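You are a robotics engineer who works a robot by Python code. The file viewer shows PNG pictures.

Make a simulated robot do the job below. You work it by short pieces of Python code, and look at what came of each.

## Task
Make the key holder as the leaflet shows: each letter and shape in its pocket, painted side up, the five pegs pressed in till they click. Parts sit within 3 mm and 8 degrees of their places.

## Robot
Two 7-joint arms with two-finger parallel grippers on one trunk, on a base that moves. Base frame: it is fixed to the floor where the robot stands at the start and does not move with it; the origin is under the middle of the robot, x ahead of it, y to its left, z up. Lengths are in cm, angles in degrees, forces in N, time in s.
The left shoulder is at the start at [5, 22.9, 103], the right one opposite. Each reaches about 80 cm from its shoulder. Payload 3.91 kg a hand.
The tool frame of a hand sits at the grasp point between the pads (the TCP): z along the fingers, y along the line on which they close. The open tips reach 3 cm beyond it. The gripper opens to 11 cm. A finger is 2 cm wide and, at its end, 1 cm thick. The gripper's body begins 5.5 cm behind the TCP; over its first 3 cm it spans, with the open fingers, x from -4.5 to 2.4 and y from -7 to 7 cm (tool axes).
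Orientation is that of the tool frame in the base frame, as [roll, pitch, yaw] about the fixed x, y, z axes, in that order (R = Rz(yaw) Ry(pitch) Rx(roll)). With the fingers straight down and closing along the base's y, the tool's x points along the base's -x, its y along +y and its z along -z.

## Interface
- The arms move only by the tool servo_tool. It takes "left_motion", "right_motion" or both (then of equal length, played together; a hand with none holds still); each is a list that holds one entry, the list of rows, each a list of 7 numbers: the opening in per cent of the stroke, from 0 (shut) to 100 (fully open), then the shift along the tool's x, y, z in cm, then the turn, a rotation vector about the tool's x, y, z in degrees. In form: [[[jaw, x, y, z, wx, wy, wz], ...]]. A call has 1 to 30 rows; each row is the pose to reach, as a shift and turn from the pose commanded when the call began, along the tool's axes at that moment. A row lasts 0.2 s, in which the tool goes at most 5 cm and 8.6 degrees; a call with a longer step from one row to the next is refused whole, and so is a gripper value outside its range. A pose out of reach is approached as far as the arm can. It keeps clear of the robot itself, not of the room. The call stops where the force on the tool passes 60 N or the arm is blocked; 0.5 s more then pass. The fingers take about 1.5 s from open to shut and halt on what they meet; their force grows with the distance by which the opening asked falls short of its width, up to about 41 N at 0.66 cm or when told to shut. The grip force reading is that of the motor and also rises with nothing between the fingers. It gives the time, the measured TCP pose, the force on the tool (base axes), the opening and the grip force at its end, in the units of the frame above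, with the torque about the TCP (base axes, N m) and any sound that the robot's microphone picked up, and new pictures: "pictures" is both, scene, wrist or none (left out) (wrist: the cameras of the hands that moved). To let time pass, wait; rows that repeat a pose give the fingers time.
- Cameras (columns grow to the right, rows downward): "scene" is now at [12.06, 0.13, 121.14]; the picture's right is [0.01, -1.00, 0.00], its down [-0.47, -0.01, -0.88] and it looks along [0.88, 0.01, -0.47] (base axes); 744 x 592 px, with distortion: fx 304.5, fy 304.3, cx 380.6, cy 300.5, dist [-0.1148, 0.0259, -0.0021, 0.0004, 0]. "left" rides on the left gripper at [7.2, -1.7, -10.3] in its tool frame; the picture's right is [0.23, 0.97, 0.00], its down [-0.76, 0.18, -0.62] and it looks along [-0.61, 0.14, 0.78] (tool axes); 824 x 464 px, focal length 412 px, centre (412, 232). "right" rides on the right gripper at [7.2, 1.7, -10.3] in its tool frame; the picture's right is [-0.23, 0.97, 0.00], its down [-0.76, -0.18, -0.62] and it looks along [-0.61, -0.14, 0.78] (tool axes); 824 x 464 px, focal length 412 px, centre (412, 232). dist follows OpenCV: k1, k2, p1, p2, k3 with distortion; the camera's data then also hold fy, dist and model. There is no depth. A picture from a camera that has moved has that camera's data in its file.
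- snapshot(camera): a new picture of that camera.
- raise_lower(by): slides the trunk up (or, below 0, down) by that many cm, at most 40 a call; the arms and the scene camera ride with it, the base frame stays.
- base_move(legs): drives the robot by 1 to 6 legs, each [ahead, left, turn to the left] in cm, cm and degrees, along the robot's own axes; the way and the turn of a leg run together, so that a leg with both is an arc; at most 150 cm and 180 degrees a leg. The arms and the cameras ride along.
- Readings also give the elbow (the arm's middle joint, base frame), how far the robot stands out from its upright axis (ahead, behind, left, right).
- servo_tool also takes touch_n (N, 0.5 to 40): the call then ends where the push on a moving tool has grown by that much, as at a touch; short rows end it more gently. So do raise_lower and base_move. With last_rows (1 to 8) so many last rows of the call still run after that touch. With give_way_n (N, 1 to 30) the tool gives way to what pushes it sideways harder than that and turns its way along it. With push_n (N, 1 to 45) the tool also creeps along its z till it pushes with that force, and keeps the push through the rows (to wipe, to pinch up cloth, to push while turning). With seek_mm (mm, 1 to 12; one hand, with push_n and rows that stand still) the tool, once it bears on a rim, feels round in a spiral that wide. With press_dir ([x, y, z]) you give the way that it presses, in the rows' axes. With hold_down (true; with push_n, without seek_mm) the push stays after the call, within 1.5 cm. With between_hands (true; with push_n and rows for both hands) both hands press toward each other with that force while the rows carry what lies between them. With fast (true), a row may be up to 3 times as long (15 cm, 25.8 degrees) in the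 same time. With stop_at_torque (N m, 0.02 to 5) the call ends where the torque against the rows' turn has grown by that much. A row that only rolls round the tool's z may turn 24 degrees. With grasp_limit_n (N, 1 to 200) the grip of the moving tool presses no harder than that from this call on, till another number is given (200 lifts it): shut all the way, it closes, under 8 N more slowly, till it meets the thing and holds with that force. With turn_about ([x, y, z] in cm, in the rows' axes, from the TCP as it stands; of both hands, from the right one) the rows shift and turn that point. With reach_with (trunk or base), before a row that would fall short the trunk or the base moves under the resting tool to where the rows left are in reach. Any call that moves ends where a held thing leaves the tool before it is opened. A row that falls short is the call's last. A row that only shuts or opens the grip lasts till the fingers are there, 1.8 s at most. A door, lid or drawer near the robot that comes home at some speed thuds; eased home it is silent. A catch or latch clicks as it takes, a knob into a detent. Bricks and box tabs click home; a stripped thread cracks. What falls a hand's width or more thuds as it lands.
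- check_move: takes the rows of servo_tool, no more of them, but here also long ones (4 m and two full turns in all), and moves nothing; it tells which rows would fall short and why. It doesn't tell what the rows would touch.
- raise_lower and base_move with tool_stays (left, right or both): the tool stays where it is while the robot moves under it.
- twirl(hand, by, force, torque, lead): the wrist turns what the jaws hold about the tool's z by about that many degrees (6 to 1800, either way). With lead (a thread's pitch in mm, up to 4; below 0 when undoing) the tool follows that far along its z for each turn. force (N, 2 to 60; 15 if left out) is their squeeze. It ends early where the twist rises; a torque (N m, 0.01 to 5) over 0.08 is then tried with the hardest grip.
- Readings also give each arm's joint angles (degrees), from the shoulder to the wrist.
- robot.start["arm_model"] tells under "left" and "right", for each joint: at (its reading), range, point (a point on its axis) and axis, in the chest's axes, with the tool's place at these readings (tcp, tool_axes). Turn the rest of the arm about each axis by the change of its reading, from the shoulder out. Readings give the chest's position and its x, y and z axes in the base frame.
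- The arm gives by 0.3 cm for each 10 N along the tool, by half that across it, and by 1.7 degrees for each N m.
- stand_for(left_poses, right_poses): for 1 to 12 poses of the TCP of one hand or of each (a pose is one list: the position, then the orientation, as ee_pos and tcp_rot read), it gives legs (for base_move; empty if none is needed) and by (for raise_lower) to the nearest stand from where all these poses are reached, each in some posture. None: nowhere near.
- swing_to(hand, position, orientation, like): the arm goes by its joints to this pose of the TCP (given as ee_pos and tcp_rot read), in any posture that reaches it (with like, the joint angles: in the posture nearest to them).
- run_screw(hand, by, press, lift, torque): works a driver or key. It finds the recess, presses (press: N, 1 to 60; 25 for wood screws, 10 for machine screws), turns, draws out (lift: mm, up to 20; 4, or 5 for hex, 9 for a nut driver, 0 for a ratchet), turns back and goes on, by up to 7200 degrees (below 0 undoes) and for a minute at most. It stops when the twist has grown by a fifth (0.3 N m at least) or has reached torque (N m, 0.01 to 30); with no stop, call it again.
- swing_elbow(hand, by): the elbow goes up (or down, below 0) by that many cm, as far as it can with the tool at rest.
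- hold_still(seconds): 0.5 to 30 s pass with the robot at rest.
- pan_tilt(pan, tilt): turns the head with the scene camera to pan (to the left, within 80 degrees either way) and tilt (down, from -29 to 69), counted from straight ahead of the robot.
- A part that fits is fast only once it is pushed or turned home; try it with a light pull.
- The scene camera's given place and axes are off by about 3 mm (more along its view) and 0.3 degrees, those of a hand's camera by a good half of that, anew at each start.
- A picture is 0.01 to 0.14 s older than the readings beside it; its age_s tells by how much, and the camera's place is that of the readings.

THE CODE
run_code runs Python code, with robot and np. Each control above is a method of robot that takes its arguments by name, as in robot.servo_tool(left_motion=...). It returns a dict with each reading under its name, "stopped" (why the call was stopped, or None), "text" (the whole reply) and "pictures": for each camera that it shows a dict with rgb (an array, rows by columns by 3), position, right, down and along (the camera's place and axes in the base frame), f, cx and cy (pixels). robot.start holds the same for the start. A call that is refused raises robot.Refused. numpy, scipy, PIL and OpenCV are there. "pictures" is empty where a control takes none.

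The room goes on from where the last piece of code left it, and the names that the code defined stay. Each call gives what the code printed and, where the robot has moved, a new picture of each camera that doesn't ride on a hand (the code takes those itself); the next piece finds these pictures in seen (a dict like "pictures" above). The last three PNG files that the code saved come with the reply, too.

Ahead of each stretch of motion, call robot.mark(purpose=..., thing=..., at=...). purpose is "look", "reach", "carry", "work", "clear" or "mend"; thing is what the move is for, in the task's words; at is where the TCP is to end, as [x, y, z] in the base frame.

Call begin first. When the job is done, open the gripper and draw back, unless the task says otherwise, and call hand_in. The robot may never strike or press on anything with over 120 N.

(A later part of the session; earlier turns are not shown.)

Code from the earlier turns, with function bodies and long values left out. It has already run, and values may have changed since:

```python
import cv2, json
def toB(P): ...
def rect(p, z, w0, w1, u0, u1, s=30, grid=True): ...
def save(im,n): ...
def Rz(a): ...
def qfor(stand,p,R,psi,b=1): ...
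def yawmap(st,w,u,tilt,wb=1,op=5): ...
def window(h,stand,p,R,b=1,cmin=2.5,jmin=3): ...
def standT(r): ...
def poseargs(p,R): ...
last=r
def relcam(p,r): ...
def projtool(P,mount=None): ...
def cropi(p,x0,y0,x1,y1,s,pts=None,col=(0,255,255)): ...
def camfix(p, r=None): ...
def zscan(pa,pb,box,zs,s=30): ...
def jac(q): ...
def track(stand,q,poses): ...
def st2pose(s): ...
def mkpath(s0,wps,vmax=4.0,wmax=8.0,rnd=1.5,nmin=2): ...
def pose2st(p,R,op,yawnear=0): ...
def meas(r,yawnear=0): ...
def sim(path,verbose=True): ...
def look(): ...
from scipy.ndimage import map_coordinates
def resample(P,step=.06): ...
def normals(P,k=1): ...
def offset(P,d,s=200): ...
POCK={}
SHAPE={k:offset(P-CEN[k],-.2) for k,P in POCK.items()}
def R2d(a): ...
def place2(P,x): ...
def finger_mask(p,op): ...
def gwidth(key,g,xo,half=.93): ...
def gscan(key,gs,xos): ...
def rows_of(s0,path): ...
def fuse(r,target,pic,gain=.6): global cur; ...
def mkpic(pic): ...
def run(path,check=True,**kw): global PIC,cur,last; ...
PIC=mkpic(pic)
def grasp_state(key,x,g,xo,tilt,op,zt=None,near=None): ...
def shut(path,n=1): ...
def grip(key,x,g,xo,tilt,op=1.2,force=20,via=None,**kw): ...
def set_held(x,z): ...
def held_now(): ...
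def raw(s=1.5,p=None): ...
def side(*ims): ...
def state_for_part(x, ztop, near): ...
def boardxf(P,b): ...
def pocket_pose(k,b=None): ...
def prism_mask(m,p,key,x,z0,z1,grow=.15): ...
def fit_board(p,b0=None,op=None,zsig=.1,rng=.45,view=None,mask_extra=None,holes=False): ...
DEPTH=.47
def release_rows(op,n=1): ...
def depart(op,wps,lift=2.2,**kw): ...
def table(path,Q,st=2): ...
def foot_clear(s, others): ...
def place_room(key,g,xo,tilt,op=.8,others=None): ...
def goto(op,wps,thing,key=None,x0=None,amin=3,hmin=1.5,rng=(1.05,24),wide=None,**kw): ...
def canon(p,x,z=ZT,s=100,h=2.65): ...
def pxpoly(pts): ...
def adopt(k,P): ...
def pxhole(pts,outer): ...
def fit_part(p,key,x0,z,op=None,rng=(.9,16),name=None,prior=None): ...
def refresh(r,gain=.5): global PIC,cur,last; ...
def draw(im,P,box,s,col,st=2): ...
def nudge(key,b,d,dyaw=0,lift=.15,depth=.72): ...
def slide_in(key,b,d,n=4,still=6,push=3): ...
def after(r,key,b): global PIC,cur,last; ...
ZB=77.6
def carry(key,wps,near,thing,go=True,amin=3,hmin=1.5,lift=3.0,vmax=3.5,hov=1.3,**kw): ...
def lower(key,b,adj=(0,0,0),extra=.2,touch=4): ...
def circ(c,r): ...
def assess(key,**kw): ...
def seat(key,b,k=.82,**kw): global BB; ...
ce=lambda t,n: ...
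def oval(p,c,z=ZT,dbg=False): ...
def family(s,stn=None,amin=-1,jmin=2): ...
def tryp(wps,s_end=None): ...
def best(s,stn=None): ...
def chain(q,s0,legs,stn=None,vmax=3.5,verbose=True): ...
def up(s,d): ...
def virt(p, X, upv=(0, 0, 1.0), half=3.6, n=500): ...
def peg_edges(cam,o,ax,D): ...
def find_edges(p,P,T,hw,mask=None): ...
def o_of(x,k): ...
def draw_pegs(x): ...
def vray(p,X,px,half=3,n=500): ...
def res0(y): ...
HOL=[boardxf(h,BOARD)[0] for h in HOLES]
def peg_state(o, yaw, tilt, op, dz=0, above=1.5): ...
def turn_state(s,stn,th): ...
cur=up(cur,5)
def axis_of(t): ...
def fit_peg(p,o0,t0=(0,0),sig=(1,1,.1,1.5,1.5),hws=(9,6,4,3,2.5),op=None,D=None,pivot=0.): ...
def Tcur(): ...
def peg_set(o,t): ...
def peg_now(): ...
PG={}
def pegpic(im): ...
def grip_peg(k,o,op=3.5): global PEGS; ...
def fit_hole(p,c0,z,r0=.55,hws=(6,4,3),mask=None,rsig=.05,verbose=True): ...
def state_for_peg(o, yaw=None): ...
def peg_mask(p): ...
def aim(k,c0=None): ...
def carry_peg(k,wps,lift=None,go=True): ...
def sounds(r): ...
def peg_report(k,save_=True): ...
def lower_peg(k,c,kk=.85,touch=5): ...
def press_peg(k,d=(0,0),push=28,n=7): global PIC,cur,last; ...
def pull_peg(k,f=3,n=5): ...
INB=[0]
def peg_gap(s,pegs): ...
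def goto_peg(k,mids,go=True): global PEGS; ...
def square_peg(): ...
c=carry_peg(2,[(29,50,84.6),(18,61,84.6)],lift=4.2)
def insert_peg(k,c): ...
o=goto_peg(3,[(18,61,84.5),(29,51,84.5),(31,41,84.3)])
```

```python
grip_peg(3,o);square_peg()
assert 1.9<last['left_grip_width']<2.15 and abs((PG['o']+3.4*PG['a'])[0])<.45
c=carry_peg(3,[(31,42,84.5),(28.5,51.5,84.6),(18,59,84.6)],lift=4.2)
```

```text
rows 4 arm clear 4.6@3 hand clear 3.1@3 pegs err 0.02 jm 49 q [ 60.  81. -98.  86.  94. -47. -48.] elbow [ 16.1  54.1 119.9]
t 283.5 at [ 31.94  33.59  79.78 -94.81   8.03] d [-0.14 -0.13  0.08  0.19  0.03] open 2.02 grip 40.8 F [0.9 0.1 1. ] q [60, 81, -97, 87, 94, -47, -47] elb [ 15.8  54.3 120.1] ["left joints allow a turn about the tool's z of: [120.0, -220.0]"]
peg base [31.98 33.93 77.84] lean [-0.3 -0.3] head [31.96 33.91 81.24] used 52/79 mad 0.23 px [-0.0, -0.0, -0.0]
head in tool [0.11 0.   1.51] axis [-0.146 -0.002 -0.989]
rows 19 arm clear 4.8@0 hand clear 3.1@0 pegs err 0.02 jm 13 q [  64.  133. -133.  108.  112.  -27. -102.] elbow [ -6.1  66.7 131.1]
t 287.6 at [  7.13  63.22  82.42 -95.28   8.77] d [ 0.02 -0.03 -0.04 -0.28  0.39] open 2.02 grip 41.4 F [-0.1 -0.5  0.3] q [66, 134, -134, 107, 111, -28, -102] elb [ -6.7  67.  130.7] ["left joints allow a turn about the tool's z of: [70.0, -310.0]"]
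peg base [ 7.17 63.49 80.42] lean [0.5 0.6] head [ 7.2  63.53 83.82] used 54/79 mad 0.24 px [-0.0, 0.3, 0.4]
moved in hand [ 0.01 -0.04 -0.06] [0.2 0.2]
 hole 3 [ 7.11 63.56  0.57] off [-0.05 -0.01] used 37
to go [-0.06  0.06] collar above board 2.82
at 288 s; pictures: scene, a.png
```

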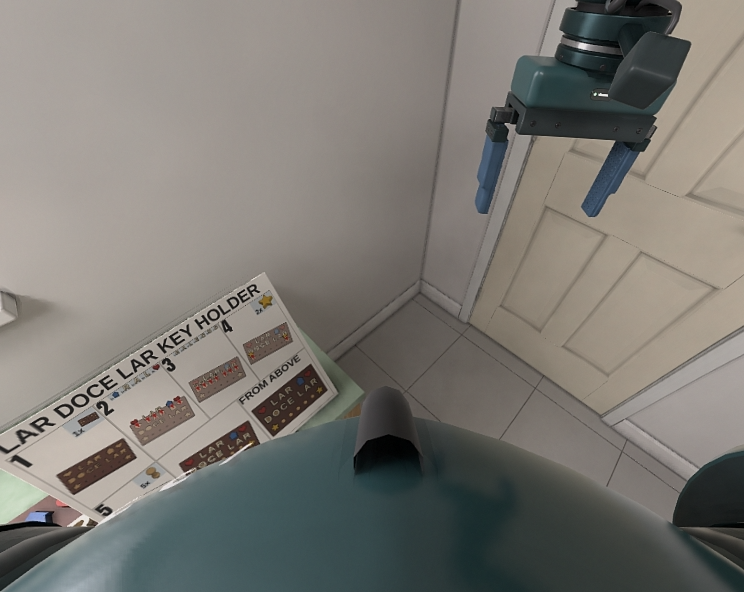

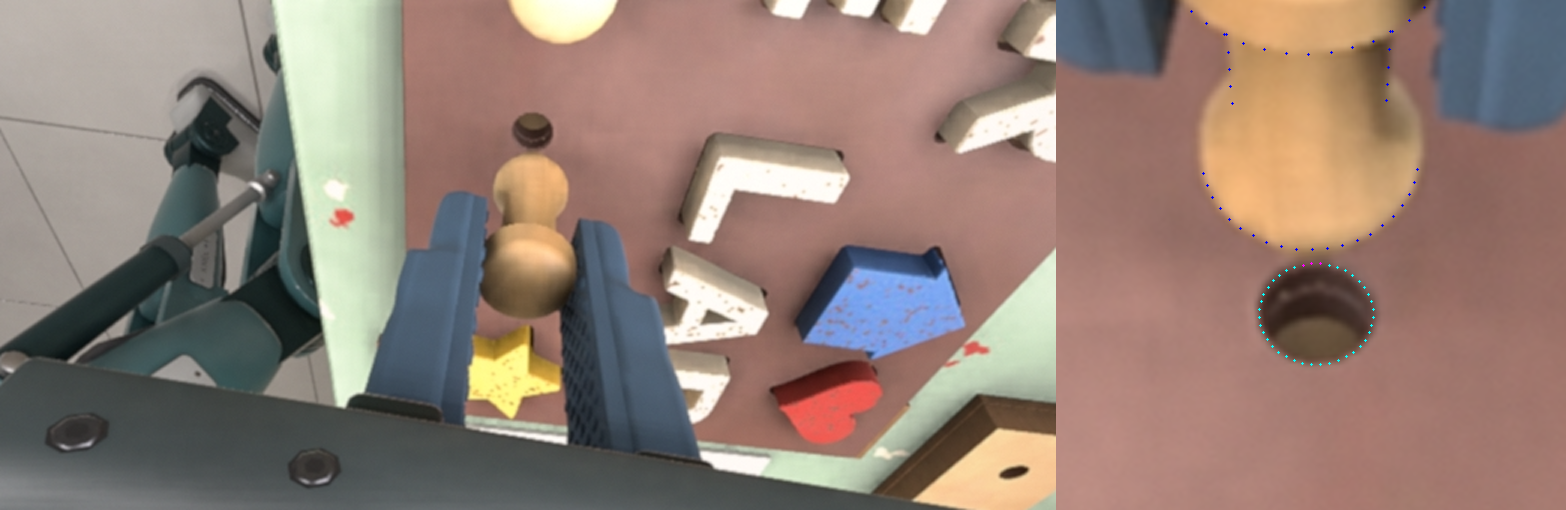

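```python
ok=insert_peg(3,c+[.01,.01])
```

```text
STOPPED: stopped in row 8 (left hand): the force on the tool changed by as much as was asked; the commanded pose now lies on the row's line, as far along as the tool got
t 289.8 at [  7.14  63.34  80.1  -94.75   7.82] d [ 0.08  0.08  0.66  0.25 -0.33] open 2.02 grip 41.0 F [-1.6 -0.1 -2.2] q [69, 131, -138, 105, 109, -24, -100] elb [ -4.9  66.9 129.3] ["left joints allow a turn about the tool's z of: [70.0, -310.0]", "stopped in row 8 (left hand): the force on the tool changed by as much as was asked; the commanded pose now lies on the row's line, as far along as the tool got"]
peg base [ 7.16 63.6  78.11] lean [0.2 0.2] head [ 7.17 63.61 81.51] used 54/79 mad 0.14 px [-0.0, -0.0, -0.1]
moved in hand [-0.03 -0.04  0.  ] [0.3 0.5] | collar above board 0.51 off hole [-0.    0.03]
['heard: snap'] None [  7.11  63.28  79.53 -94.64   8.03   0.  ] [-2.8 -0.8 25.2] 2.02
peg base [ 7.13 63.51 77.59] lean [0.5 0.2] head [ 7.16 63.53 80.99] used 54/79 mad 0.27 px [-0.0, -0.1, 0.4]
moved in hand [-0.03 -0.06  0.06] [0.3 0.3] | collar above board -0.07 off hole [-0.03 -0.06]
[] None [  7.16  63.22  79.55 -94.82   8.18   0.  ] [-0.1 -0.6 -6.5] 2.02
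rose by 0.02 mean [-0.22, 1.15, -0.61]
peg base [ 7.17 63.46 77.63] lean [0.8 0.3] head [ 7.21 63.48 81.03] used 54/79 mad 0.25 px [-0.0, 0.0, 0.3]
moved in hand [-0.03 -0.05  0.08] [0.4 0.3] | collar above board -0.04 off hole [ 0.01 -0.11]
at 293 s; pictures: scene, a.png
```

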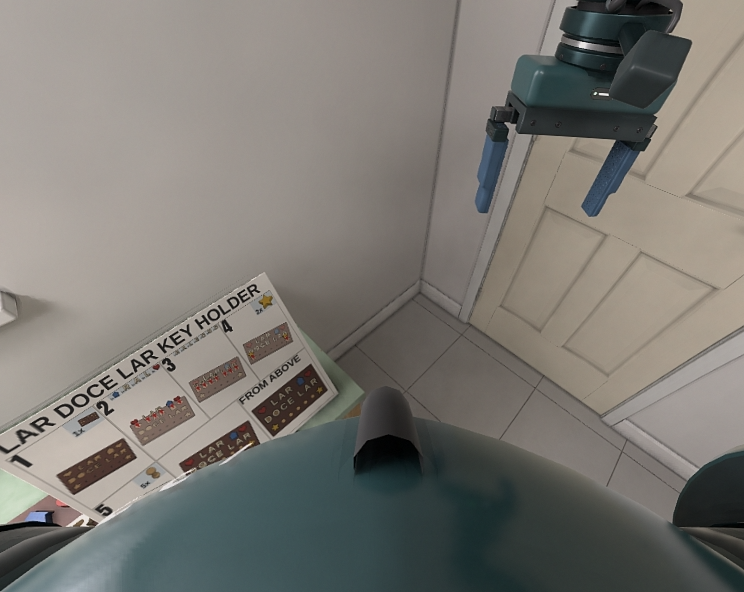

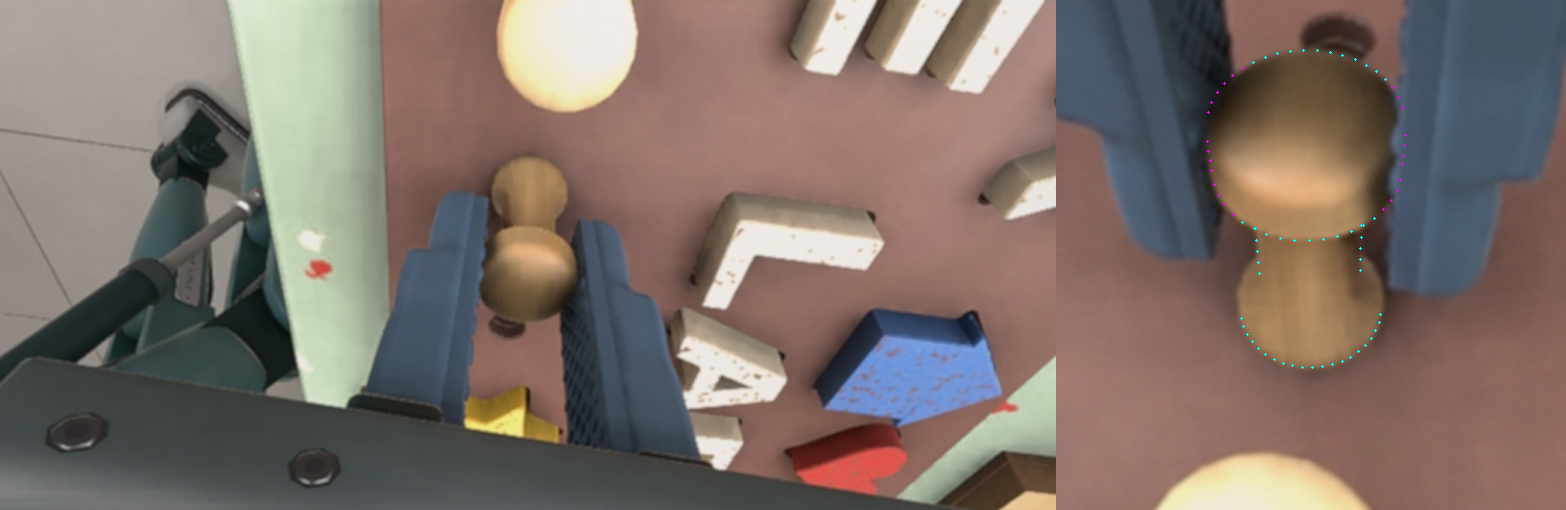

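```python
INB.append(3)
o=goto_peg(4,[(18,59,84.5),(29,51,84.5),(31.3,40,84.3)])
```

```text
rows 18 arm clear 6.4@16 hand clear 5.4@12 prop err 0.01 jm 8 q [ 65.  78. -94.  90.  90. -55. -40.] elbow [ 16.9  52.7 119.8]
gap to pegs 0.68
t 297.3 at [ 32.11  28.5   83.33 -94.75   7.74] d [-0.16 -0.19  0.11  0.25 -0.26] open 3.61 grip 0.1 F [-0.4 -0.4 -0.6] q [61, 78, -90, 90, 89, -55, -39] elb [ 17.3  52.6 119.5] ["left joints allow a turn about the tool's z of: [130.0, -210.0]"]
peg base [32.09 28.4  77.75] lean [0.4 0.2] head [32.12 28.41 81.15] used 77/79 mad 0.25 px [0.1, 0.0, 0.2]
arm clear 6.0
at 297 s; pictures: scene, a.png
```

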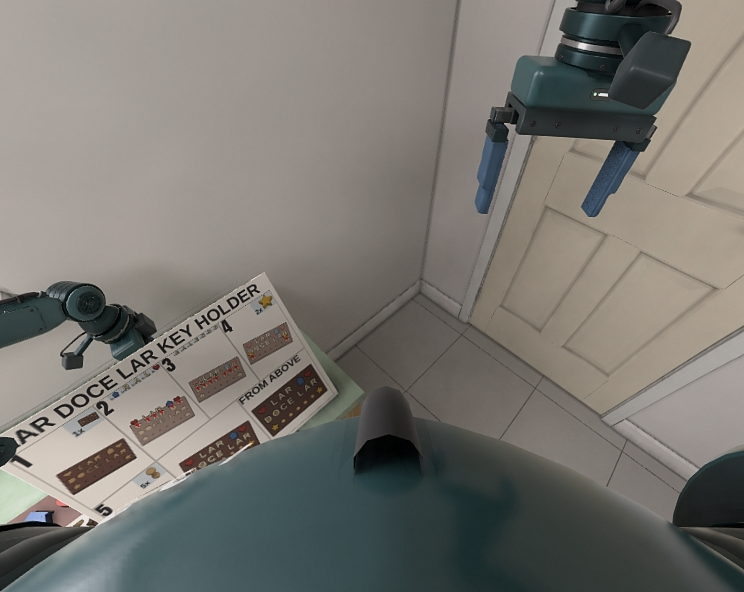

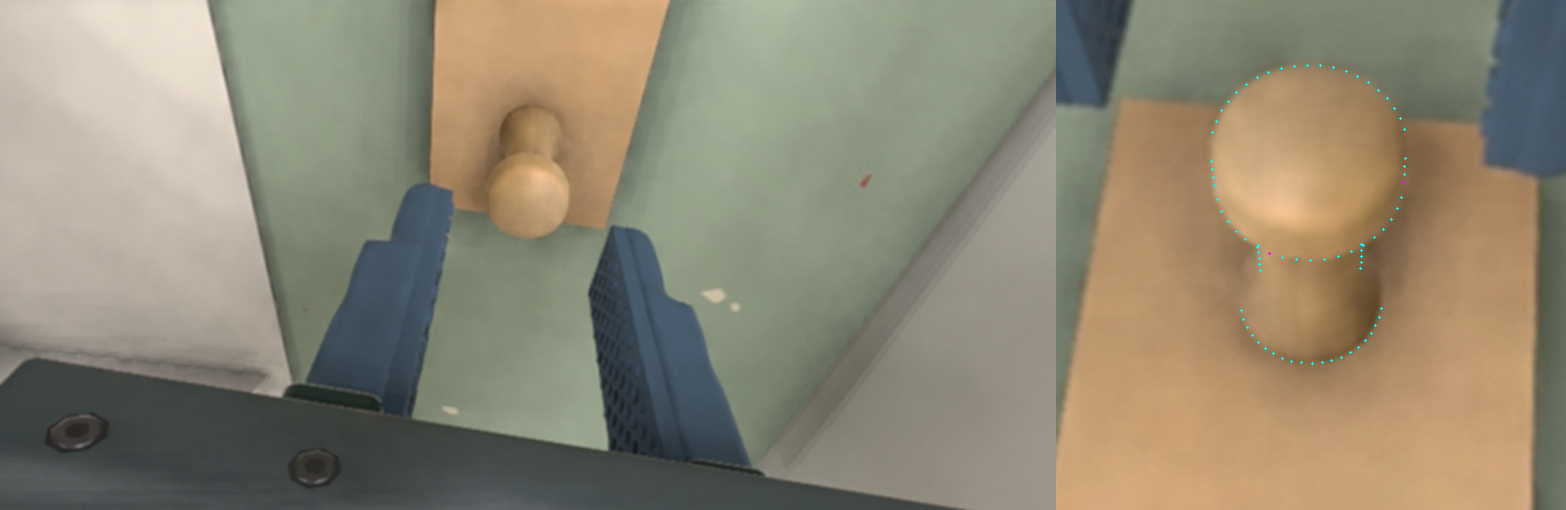

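```python
grip_peg(4,o);square_peg()
assert 1.9<last['left_grip_width']<2.15 and abs((PG['o']+3.4*PG['a'])[0])<.45
c=carry_peg(4,[(31.3,41,84.5),(28.5,51.5,84.6),(19,58,84.6)],lift=4.2)
```

```text
rows 4 arm clear 4.4@3 hand clear 6.0@3 prop err 0.02 jm 55 q [ 58.  74. -92.  85.  89. -51. -41.] elbow [ 17.3  51.4 118. ]
t 298.9 at [ 32.07  28.24  79.76 -95.3    8.09] d [-0.02  0.09  0.12 -0.3   0.09] open 2.01 grip 40.6 F [-0.5  0.1  0. ] q [60, 75, -95, 86, 90, -50, -41] elb [ 17.3  51.2 118.7] ["left joints allow a turn about the tool's z of: [130.0, -210.0]"]
peg base [32.05 28.19 77.68] lean [0.8 0. ] head [32.1  28.19 81.08] used 56/79 mad 0.23 px [0.0, 0.1, -0.0]
head in tool [-0.24  0.04  1.7 ] axis [-0.139  0.021 -0.99 ]
rows 20 arm clear 4.8@0 hand clear 5.7@10 leaf err 0.02 jm 18 q [  55.  127. -129.  116.  103.  -18.  -85.] elbow [ -2.1  65.4 132.7]
t 303.4 at [  7.25  58.58  82.61 -94.9    8.1 ] d [ 0.22 -0.1   0.06  0.1   0.11] open 2.01 grip 41.3 F [-0.1 -0.3  0.1] q [55, 127, -129, 116, 103, -18, -85] elb [ -1.9  65.7 133. ] ["left joints allow a turn about the tool's z of: [90.0, -310.0]"]
peg base [ 7.22 58.54 80.52] lean [ 1.2 -0.5] head [ 7.29 58.51 83.92] used 54/79 mad 0.13 px [-0.0, 0.2, 0.2]
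moved in hand [-0.05  0.03 -0.01] [ 0.8 -0.6]
 hole 4 [ 7.27 58.51  0.57] off [ 0.11 -0.07] used 33
to go [ 0.04 -0.03] collar above board 2.92
at 303 s; pictures: scene, a.png
```

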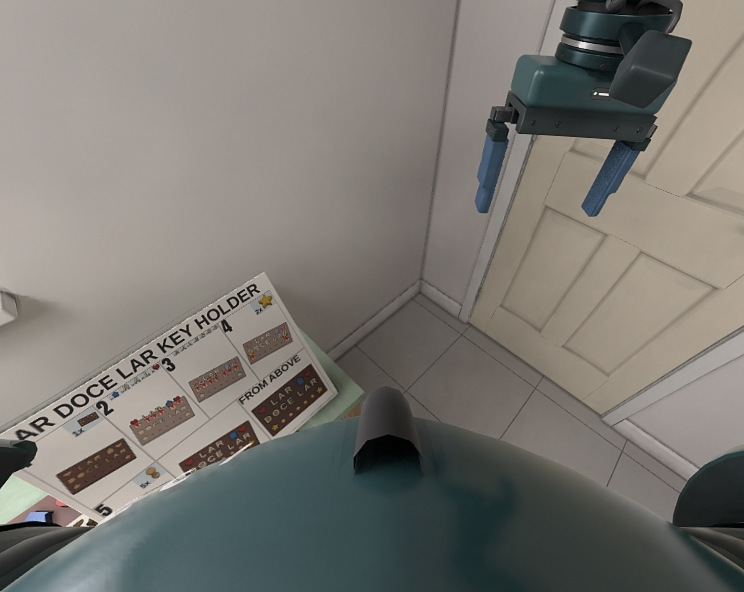

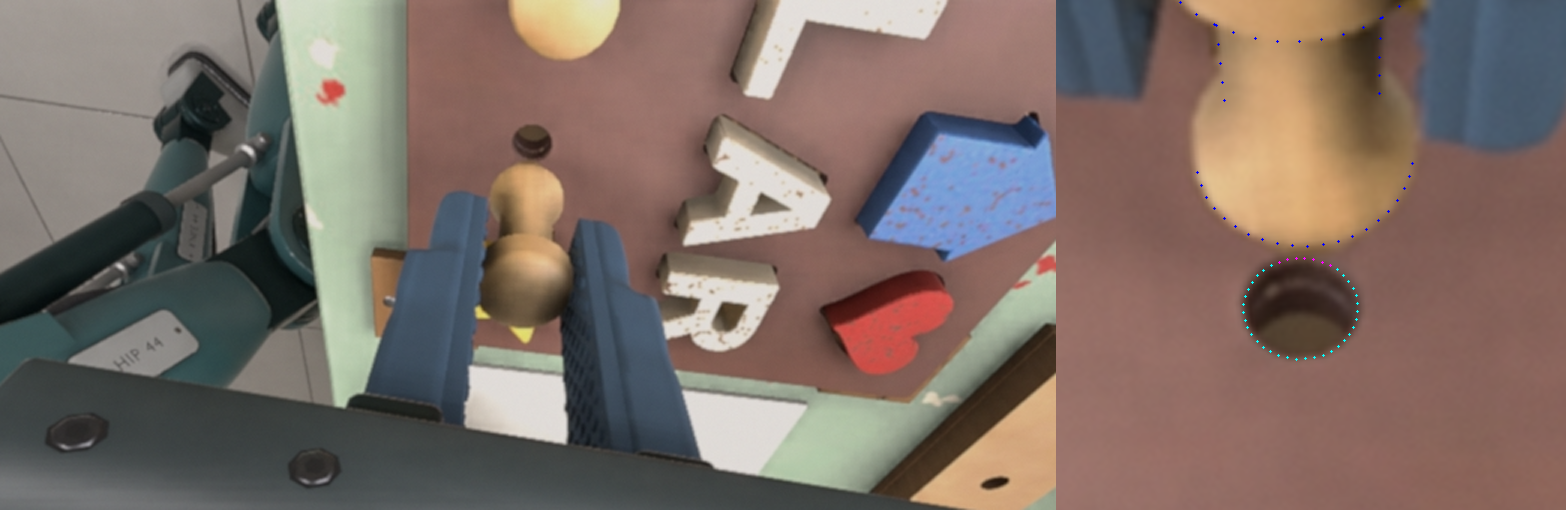

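```python
ok=insert_peg(4,c+[.01,.01])
```

```text
STOPPED: stopped in row 9 (left hand): the force on the tool changed by as much as was asked; the commanded pose now lies on the row's line, as far along as the tool got
t 305.6 at [  7.37  58.54  80.27 -94.82   8.33] d [ 0.09 -0.01  0.73  0.18 -0.15] open 2.01 grip 40.6 F [ 0.6 -0.7 -3.4] q [58, 123, -134, 113, 103, -15, -84] elb [ -0.5  65.6 130.9] ["left joints allow a turn about the tool's z of: [90.0, -310.0]", "stopped in row 9 (left hand): the force on the tool changed by as much as was asked; the commanded pose now lies on the row's line, as far along as the tool got"]
peg base [ 7.33 58.46 78.21] lean [1.4 0.8] head [ 7.41 58.51 81.61] used 53/79 mad 0.04 px [-0.0, -0.0, -0.0]
moved in hand [-0.03 -0.05  0.03] [0.7 1.1] | collar above board 0.58 off hole [ 0.17 -0.12]
['heard: snap'] None [  7.2   58.5   79.44 -94.8    8.46   0.  ] [ 1.1  0.3 26.8] 2.01
peg base [ 7.25 58.47 77.47] lean [-0.4  0.3] head [ 7.22 58.49 80.87] used 54/79 mad 0.24 px [0.0, 0.0, 0.0]
moved in hand [0.05 0.01 0.11] [-0.9  0.4] | collar above board -0.25 off hole [ 0.09 -0.11]
[] None [  7.19  58.6   79.7  -94.96   8.56   0.  ] [-0.7 -1.1 -7.6] 2.01
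rose by 0.25 mean [-0.66, -0.68, 0.13]
peg base [ 7.21 58.55 77.69] lean [0.2 0.3] head [ 7.23 58.56 81.09] used 54/79 mad 0.24 px [-0.0, -0.0, -0.0]
moved in hand [ 0.04 -0.01  0.08] [-0.8  0.3] | collar above board 0.01 off hole [ 0.05 -0.03]
at 308 s; pictures: scene, a.png
```

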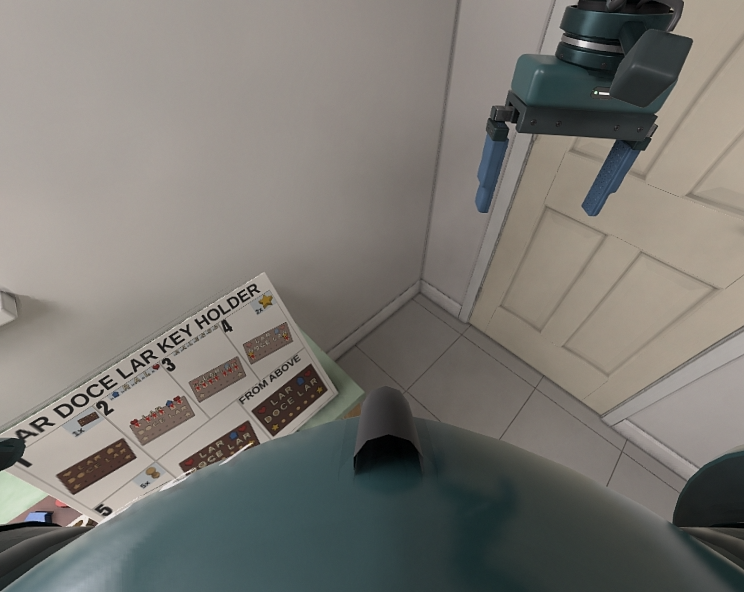

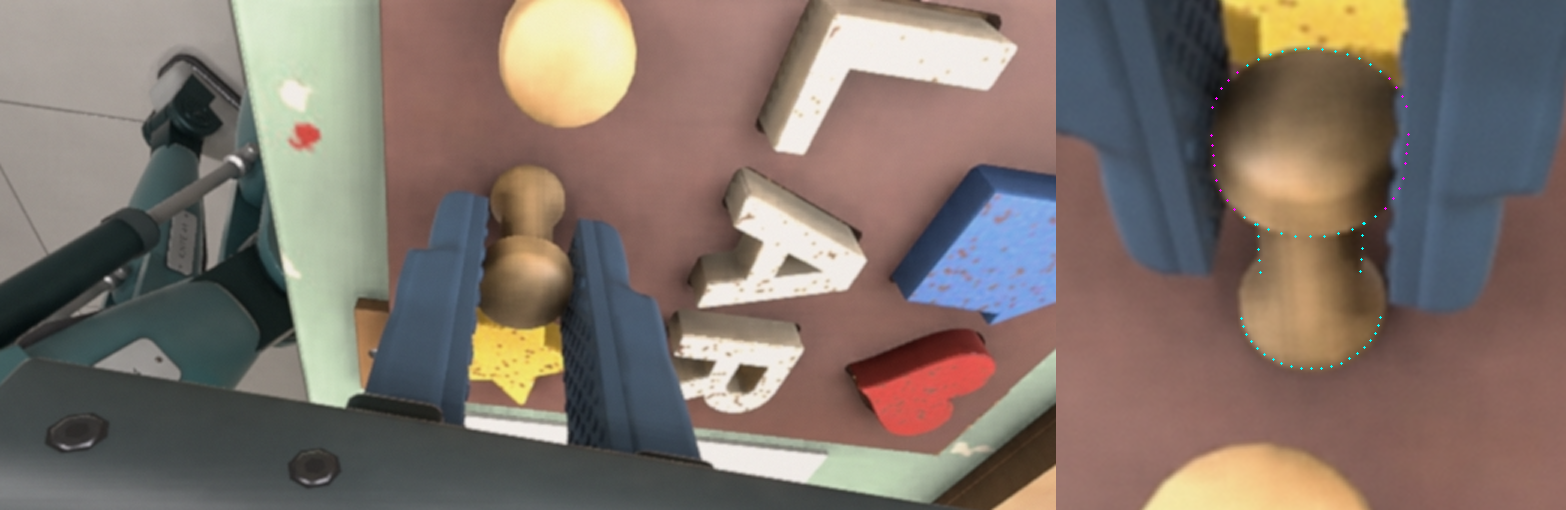

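```python
INB.append(4);PEGS=[]
q0=np.array(last['left_joint angles'])
def vis(s):
    p,R=st2pose(s);m=finger_mask(None,s[5]);n=[]
    for k in POCK:
        P=np.c_[place2(SHAPE[k],pocket_pose(k))[::8],np.full(len(SHAPE[k][::8]),78.6)];q=projtool((P-p)@R);n.append((map_coordinates(m,[q[:,1],q[:,0]],order=0,cval=1)==0).mean())
    for h in HOL:
        P=np.array([[*h,z] for z in (77.6,79,81.5)]);q=projtool((P-p)@R);n.append((map_coordinates(m,[q[:,1],q[:,0]],order=0,cval=1)==0).mean())
    return np.array(n)
cands=[]
for yaw in (-95,-70,-45,-15):
  for tl in (-10,0,8):
    for z in (92,96,100):
      for w in (0,4,8,12,16):
        for u in (64,68,72,76,80,84):
            s_=np.array([w,u,z,yaw,tl,11.]);v=vis(s_)
            if v.min()>.85: cands.append((np.linalg.norm(s_[:3]-cur[:3])+.15*abs(yaw+95),v.min(),s_))
cands.sort(key=lambda t:t[0]);print(len(cands))
for d,v,s_ in cands[:14]:
    s0=cur.copy();s0[5]=3.6;print(s_,round(v,2),end=' ');chain(q0,s0,[('back',[up(s0,5),s_])])
```

```text
0
at 308 s; pictures: none, as the robot has not moved
```

```python
cands=[]
for yaw in (-110,-95,-70,-45,-15,0):
  for tl in (0,10,20):
    for z in (94,98,102,106):
      for w in (-4,0,4,8,12,16):
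        for u in (64,68,72,76,80,84,88):
            s_=np.array([w,u,z,yaw,tl,11.]);v=vis(s_)
            if v.mean()>.9: cands.append((np.linalg.norm(s_[:3]-cur[:3])+.15*abs(yaw+95)+60*(1-v.mean())+10*(1-v.min()),v.min(),v.mean(),s_))
cands.sort(key=lambda t:t[0]);print(len(cands))
for d,v,vm,s_ in cands[:20]:
    s0=cur.copy();s0[5]=3.6;print(s_,round(v,2),round(vm,2),end=' ');chain(q0,s0,[('back',[up(s0,5),s_])])
```

```text
344
[  0.  64.  98. -15.  20.  11.] 0.97 1.0 back     rows 13 ac 15.8@0 hc 8.2@0 leaf jm 1@6 err 7.14 [  28.  146. -125.  131.  162.   -2.  -71.] |q6|min 2
[  0.  68.  98. -15.  20.  11.] 1.0 1.0 back     rows 13 ac 15.8@0 hc 8.2@0 leaf jm 1@5 err 7.35 [  32.  146. -127.  121.  162.  -13.  -73.] |q6|min 13
[  4.  64.  98. -15.  10.  11.] 0.73 0.97 back     rows 13 ac 15.8@0 hc 8.2@0 leaf jm 2@7 err 3.78 [  23.  145. -116.  127.  158.  -11.  -59.] |q6|min 11
[  0.  84.  94. -70.  20.  11.] 0.85 0.98 back     rows 11 ac 15.8@0 hc 8.2@0 leaf jm 1@6 err 0.02 [  72.  144. -136.   56.  155.  -72. -141.] |q6|min 17
[  8.  88.  94. -95.  20.  11.] 0.72 0.99 back     rows 12 ac 15.8@0 hc 8.2@0 leaf jm 3@5 err 0.89 [  99.  124. -129.   13.  126.  -96. -162.] |q6|min 17
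[  4.  88.  94. -70.  20.  11.] 1.0 1.0 back     rows 12 ac 15.8@0 hc 8.2@0 leaf jm 1@4 err 0.02 [  89.  134. -132.   28.  143.  -87. -141.] |q6|min 17
[ -4.  64. 102. -15.  20.  11.] 1.0 1.0 back     rows 13 ac 15.8@0 hc 8.2@0 leaf jm 1@11 err 9.27 [   9.  146. -145.  130.   60.   47.   20.] |q6|min 4
[  8.  64.  98. -15.   0.  11.] 0.62 0.96 back     rows 13 ac 15.8@0 hc 8.2@0 leaf jm 1@11 err 0.01 [  16.  146. -106.  123.  162.  -22.  -57.] |q6|min 17
[  8.  88.  98. -95.  10.  11.] 0.77 0.99 back     rows 13 ac 15.8@0 hc 8.2@0 leaf jm 1@6 err 0.01 [  76.  135. -118.   44.  131.  -81. -150.] |q6|min 17
[ -4.  80.  98. -45.  20.  11.] 1.0 1.0 back     rows 11 ac 15.8@0 hc 8.2@0 leaf jm 1@3 err 5.14 [  60.  146. -138.   68.  161.  -68. -120.] |q6|min 17
[  12.   88.   98. -110.   10.   11.] 0.92 1.0 back     rows 13 ac 15.8@0 hc 8.2@0 leaf jm 4@5 err 0.01 [  80.  126. -119.   33.  128.  -86. -164.] |q6|min 17
[ 12.  88.  94. -95.  20.  11.] 0.62 0.98 back     rows 12 ac 15.8@0 hc 8.2@0 leaf jm 5@4 err 1.95 [  95.  122. -131.   18.  132.  -91. -157.] |q6|min 17
[ -4.  68. 102. -15.  20.  11.] 1.0 1.0 back     rows 13 ac 15.8@0 hc 8.2@0 leaf jm 1@5 err 10.78 [  24.  146. -127.  123.  162.  -14.  -72.] |q6|min 14
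[ -4.  76. 102. -45.  10.  11.] 0.94 1.0 back     rows 11 ac 15.8@0 hc 8.2@0 leaf jm 1@5 err 6.29 [  36.  145. -131.   92.  163.  -52. -111.] |q6|min 17
[  0.  76.  98. -45.  10.  11.] 0.62 0.98 back     rows 10 ac 15.8@0 hc 8.2@0 leaf jm 2@6 err 3.28 [  41.  145. -130.   94.  162.  -44. -109.] |q6|min 17
[  0.  68.  94. -15.  20.  11.] 0.38 0.96 back     rows 13 ac 15.8@0 hc 8.2@0 leaf jm 1@6 err 5.42 [  40.  146. -132.  120.  159.   -9.  -74.] |q6|min 9
[ 12.  88.  98. -95.  10.  11.] 0.69 0.98 back     rows 13 ac 15.8@0 hc 8.2@0 leaf jm 4@5 err 0.01 [  79.  127. -119.   34.  131.  -84. -150.] |q6|min 17
[  0.  88.  98. -70.  20.  11.] 1.0 1.0 back     rows 13 ac 15.8@0 hc 8.2@0 leaf jm 1@5 err 0.01 [  76.  139. -136.   37.  155.  -86. -145.] |q6|min 17
[  16.   88.   94. -110.   20.   11.] 0.81 0.98 back     rows 13 ac 15.8@0 hc 8.2@0 leaf jm 6@10 err 3.36 [  97.  116. -133.   16.  128.  -91. -166.] |q6|min 17
[ -4.  76.  98. -45.  20.  11.] 0.67 0.98 back     rows 11 ac 15.8@0 hc 8.2@0 leaf jm 1@5 err 6.45 [  52.  146. -136.   83.  161.  -58. -116.] |q6|min 17
at 308 s; pictures: none, as the robot has not moved
```

```python
end=np.array([12.5,86.5,98,-108,10,11.]);print(vis(end).round(2))
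s=cur.copy();s[5]=3.6;u0=up(s,1.2);u1=up(s,5.0)
path=np.vstack([s,u0,mkpath(u0,[u1,(11,70,90,-101,9,8),end],vmax=3.8,rnd=1.1)]);ac,hc,e,Q=sim(path)
dense=np.vstack([path[i]+(path[i+1]-path[i])*f for i in range(len(path)-1) for f in (0,.33,.67)])
gp=min(peg_gap(x,[np.r_[HOL[j],ZB] for j in INB]) for x in dense);print('gap',gp)
assert gp>.5 and ac>3 and hc>2 and e<.2
robot.mark(purpose='clear',thing='peg',at=[float(v) for v in toB(st2pose(end)[0])])
run(path,grasp_limit_n=200)
save(cv2.resize(PIC['rgb'][:360,40:784],None,fx=2.1,fy=2.1,interpolation=cv2.INTER_CUBIC),'a.png')
save(rect(PIC,78.6,2,30,47,90,s=32),'b.png')
```

```text
[0.73 1.   1.   1.   1.   1.   0.65 1.   1.   1.   1.   1.   1.   0.87 1.   1.   1.   1.   1.   1.  ]
rows 13 arm clear 15.2@0 hand clear 8.2@2 leaf err 0.02 jm 7 q [  76.  129. -116.   42.  128.  -83. -158.] elbow [ -4.  67. 127.]
gap 0.6926198567625934
t 312.2 at [  12.55   86.49   98.2  -108.16   10.17] d [ 0.08 -0.02  0.34 -0.16  0.17] open 10.8 grip 0.1 F [-0.   0.7 -0.6] q [77, 129, -115, 42, 127, -84, -158] elb [ -4.3  67.1 127. ] ["left joints allow a turn about the tool's z of: [10.0, -340.0]"]
at 312 s; pictures: scene, a.png, b.png
```

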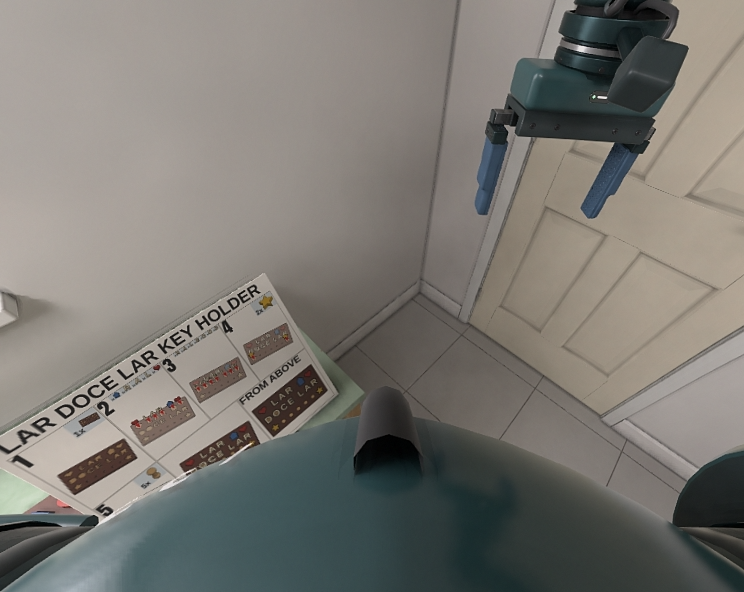

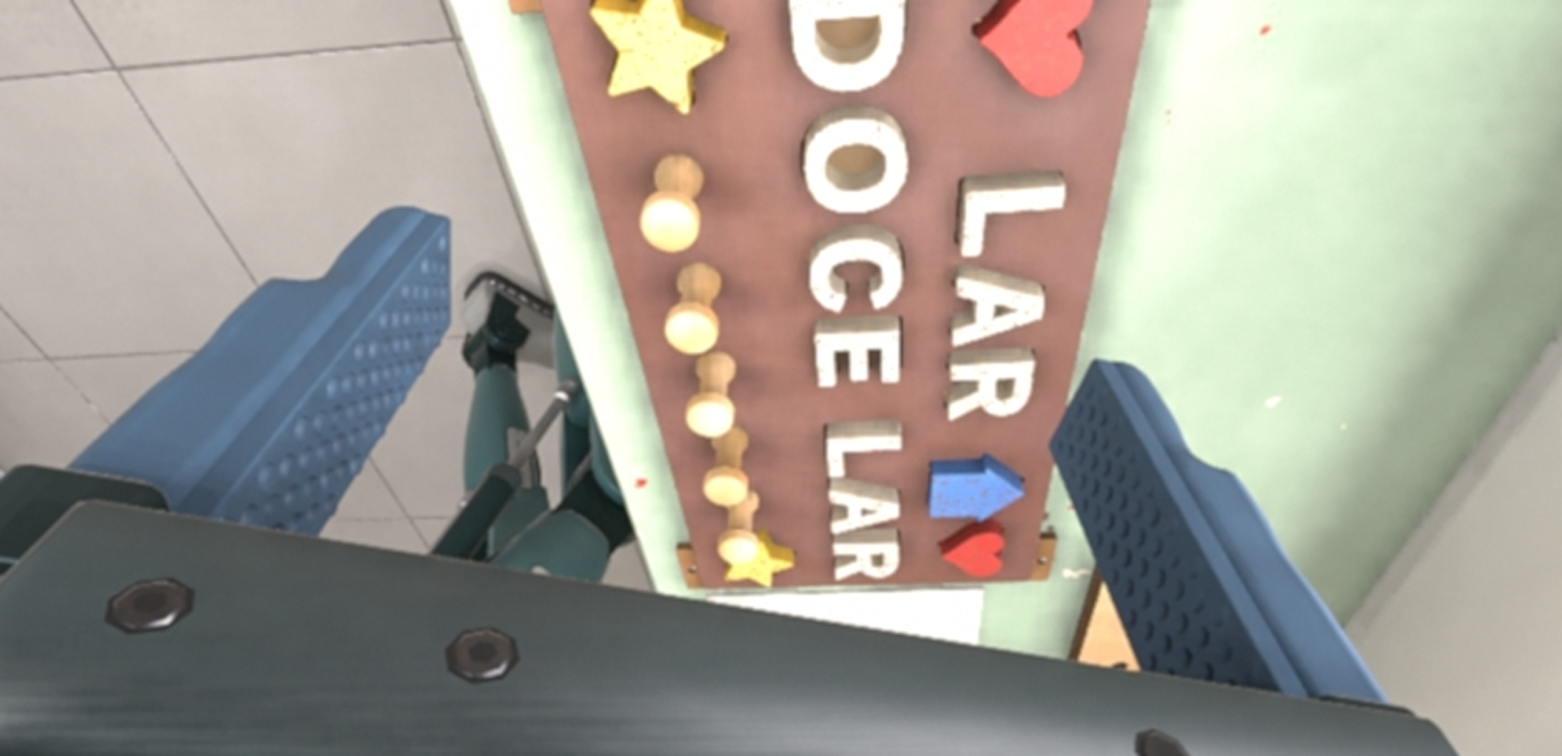

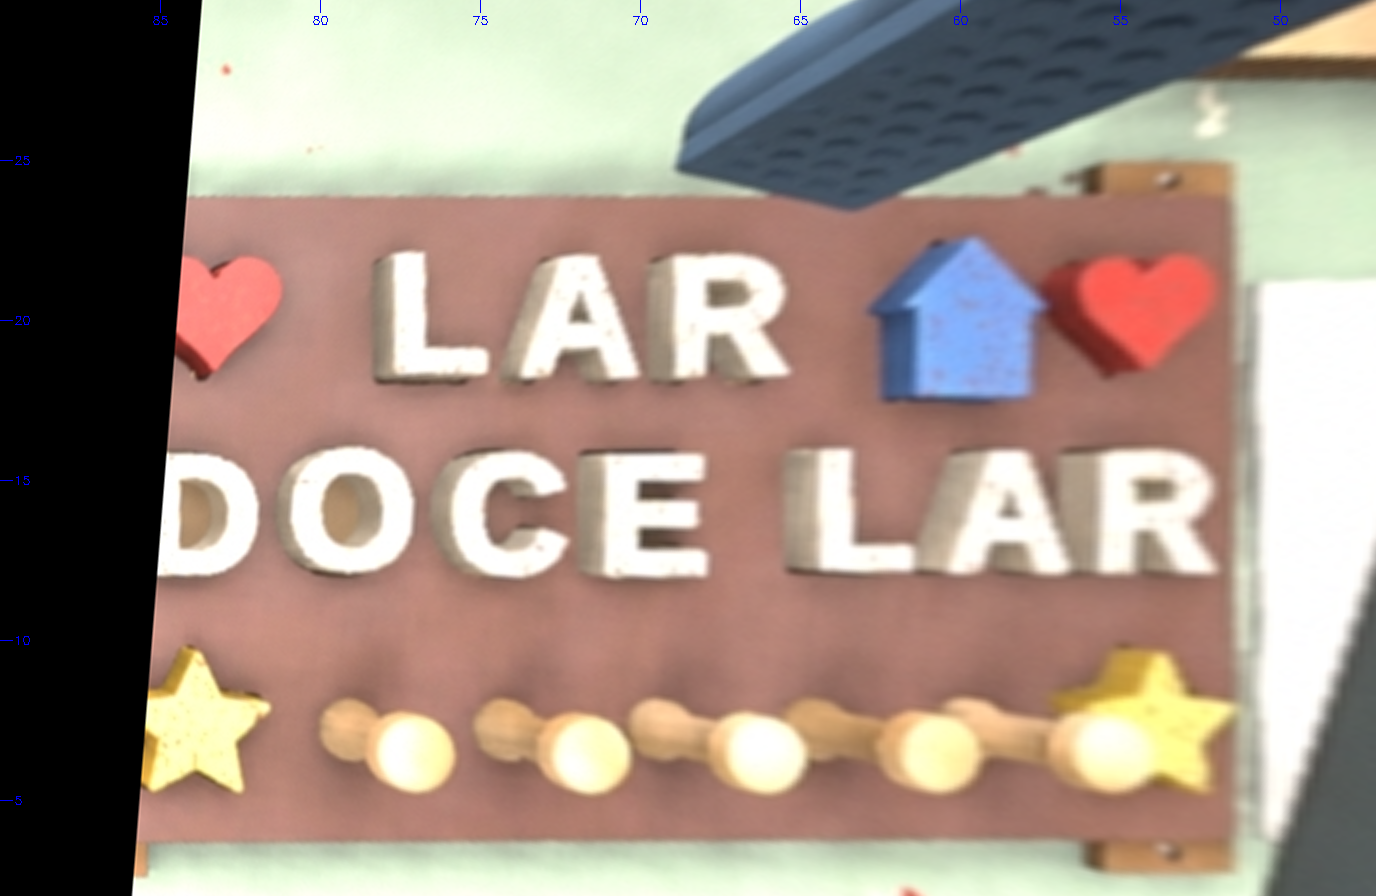

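```python
import io,contextlib
ZTOP=ZB-DEPTH+1.5;offs={}
for k in POCK:
    with contextlib.redirect_stdout(io.StringIO()):
        try: x_,_=fit_part(PIC,k,pocket_pose(k),ZTOP,rng=(.3,8),name=None)
        except Exception as ex: x_=np.full(3,np.nan)
    offs[k]=x_-pocket_pose(k);print(k,offs[k].round(2))
print('median',np.nanmedian(list(offs.values()),0).round(2))
for h in HOL: fit_peg(PIC,[*h,ZB],sig=(1,1,.3,3,3),hws=(4,3,2.5))
im=rect(PIC,ZTOP,3,25,49,87,s=40,grid=False)
for k in POCK:
    for w_,u_ in place2(SHAPE[k],pocket_pose(k))[::3]: cv2.circle(im,(int((87-u_)*40),int((25-w_)*40)),1,(0,0,0),-1)
save(im,'a.png')
```

```text
HL [-0.08 -0.05 -0.79]
L1 [-0.08  0.02  0.01]
A1 [-0.17  0.15  0.32]
R1 [-0.17  0.19  0.46]
house [-0.16  0.13 -0.4 ]
HR [-0.1   0.23  1.4 ]
D [-0.11 -0.06 -0.25]
O [-0.03  0.1   1.56]
C [-0.17  0.07  0.29]
E [-0.2   0.09 -0.35]
L2 [-0.06  0.09 -0.44]
A2 [-0.07  0.09 -0.25]
R2 [-0.15  0.24 -0.07]
SL [-0.02  0.03 -0.98]
SR [-0.11  0.25 -0.43]
median [-0.11  0.09 -0.25]
peg base [ 7.   78.55 77.61] lean [1.3 1.4] head [ 7.07 78.63 81.  ] used 79/79 mad 0.14 px [0.0, 0.0, 0.0]
peg base [ 7.01 73.54 77.62] lean [0.6 1.6] head [ 7.05 73.64 81.02] used 79/79 mad 0.22 px [0.0, 0.0, 0.0]
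peg base [ 7.01 68.8  77.71] lean [ 1.1 -0.9] head [ 7.07 68.74 81.11] used 79/79 mad 0.20 px [-0.0, 0.0, -0.0]
peg base [ 7.03 63.19 77.41] lean [-0.1  4.3] head [ 7.02 63.45 80.8 ] used 79/79 mad 0.26 px [0.7, 0.0, 0.3]
peg base [ 7.03 58.85 77.66] lean [ 1.1 -1. ] head [ 7.1  58.8  81.06] used 75/79 mad 0.17 px [-0.2, -0.0, -0.0]
at 312 s; pictures: a.png
```

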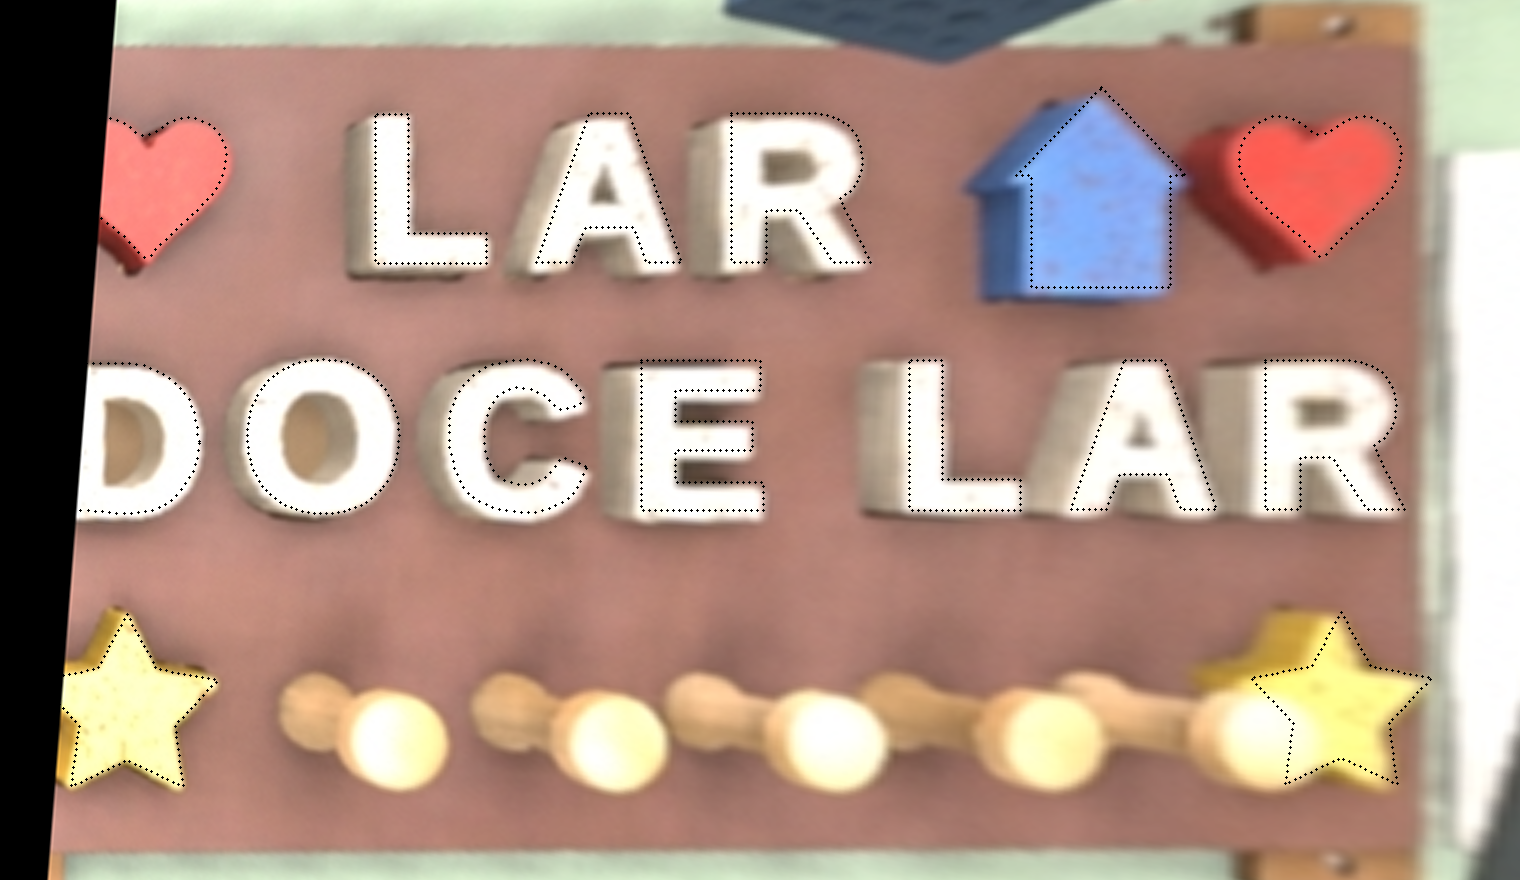

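Request:
hand_in()

```text
Handed in.
```

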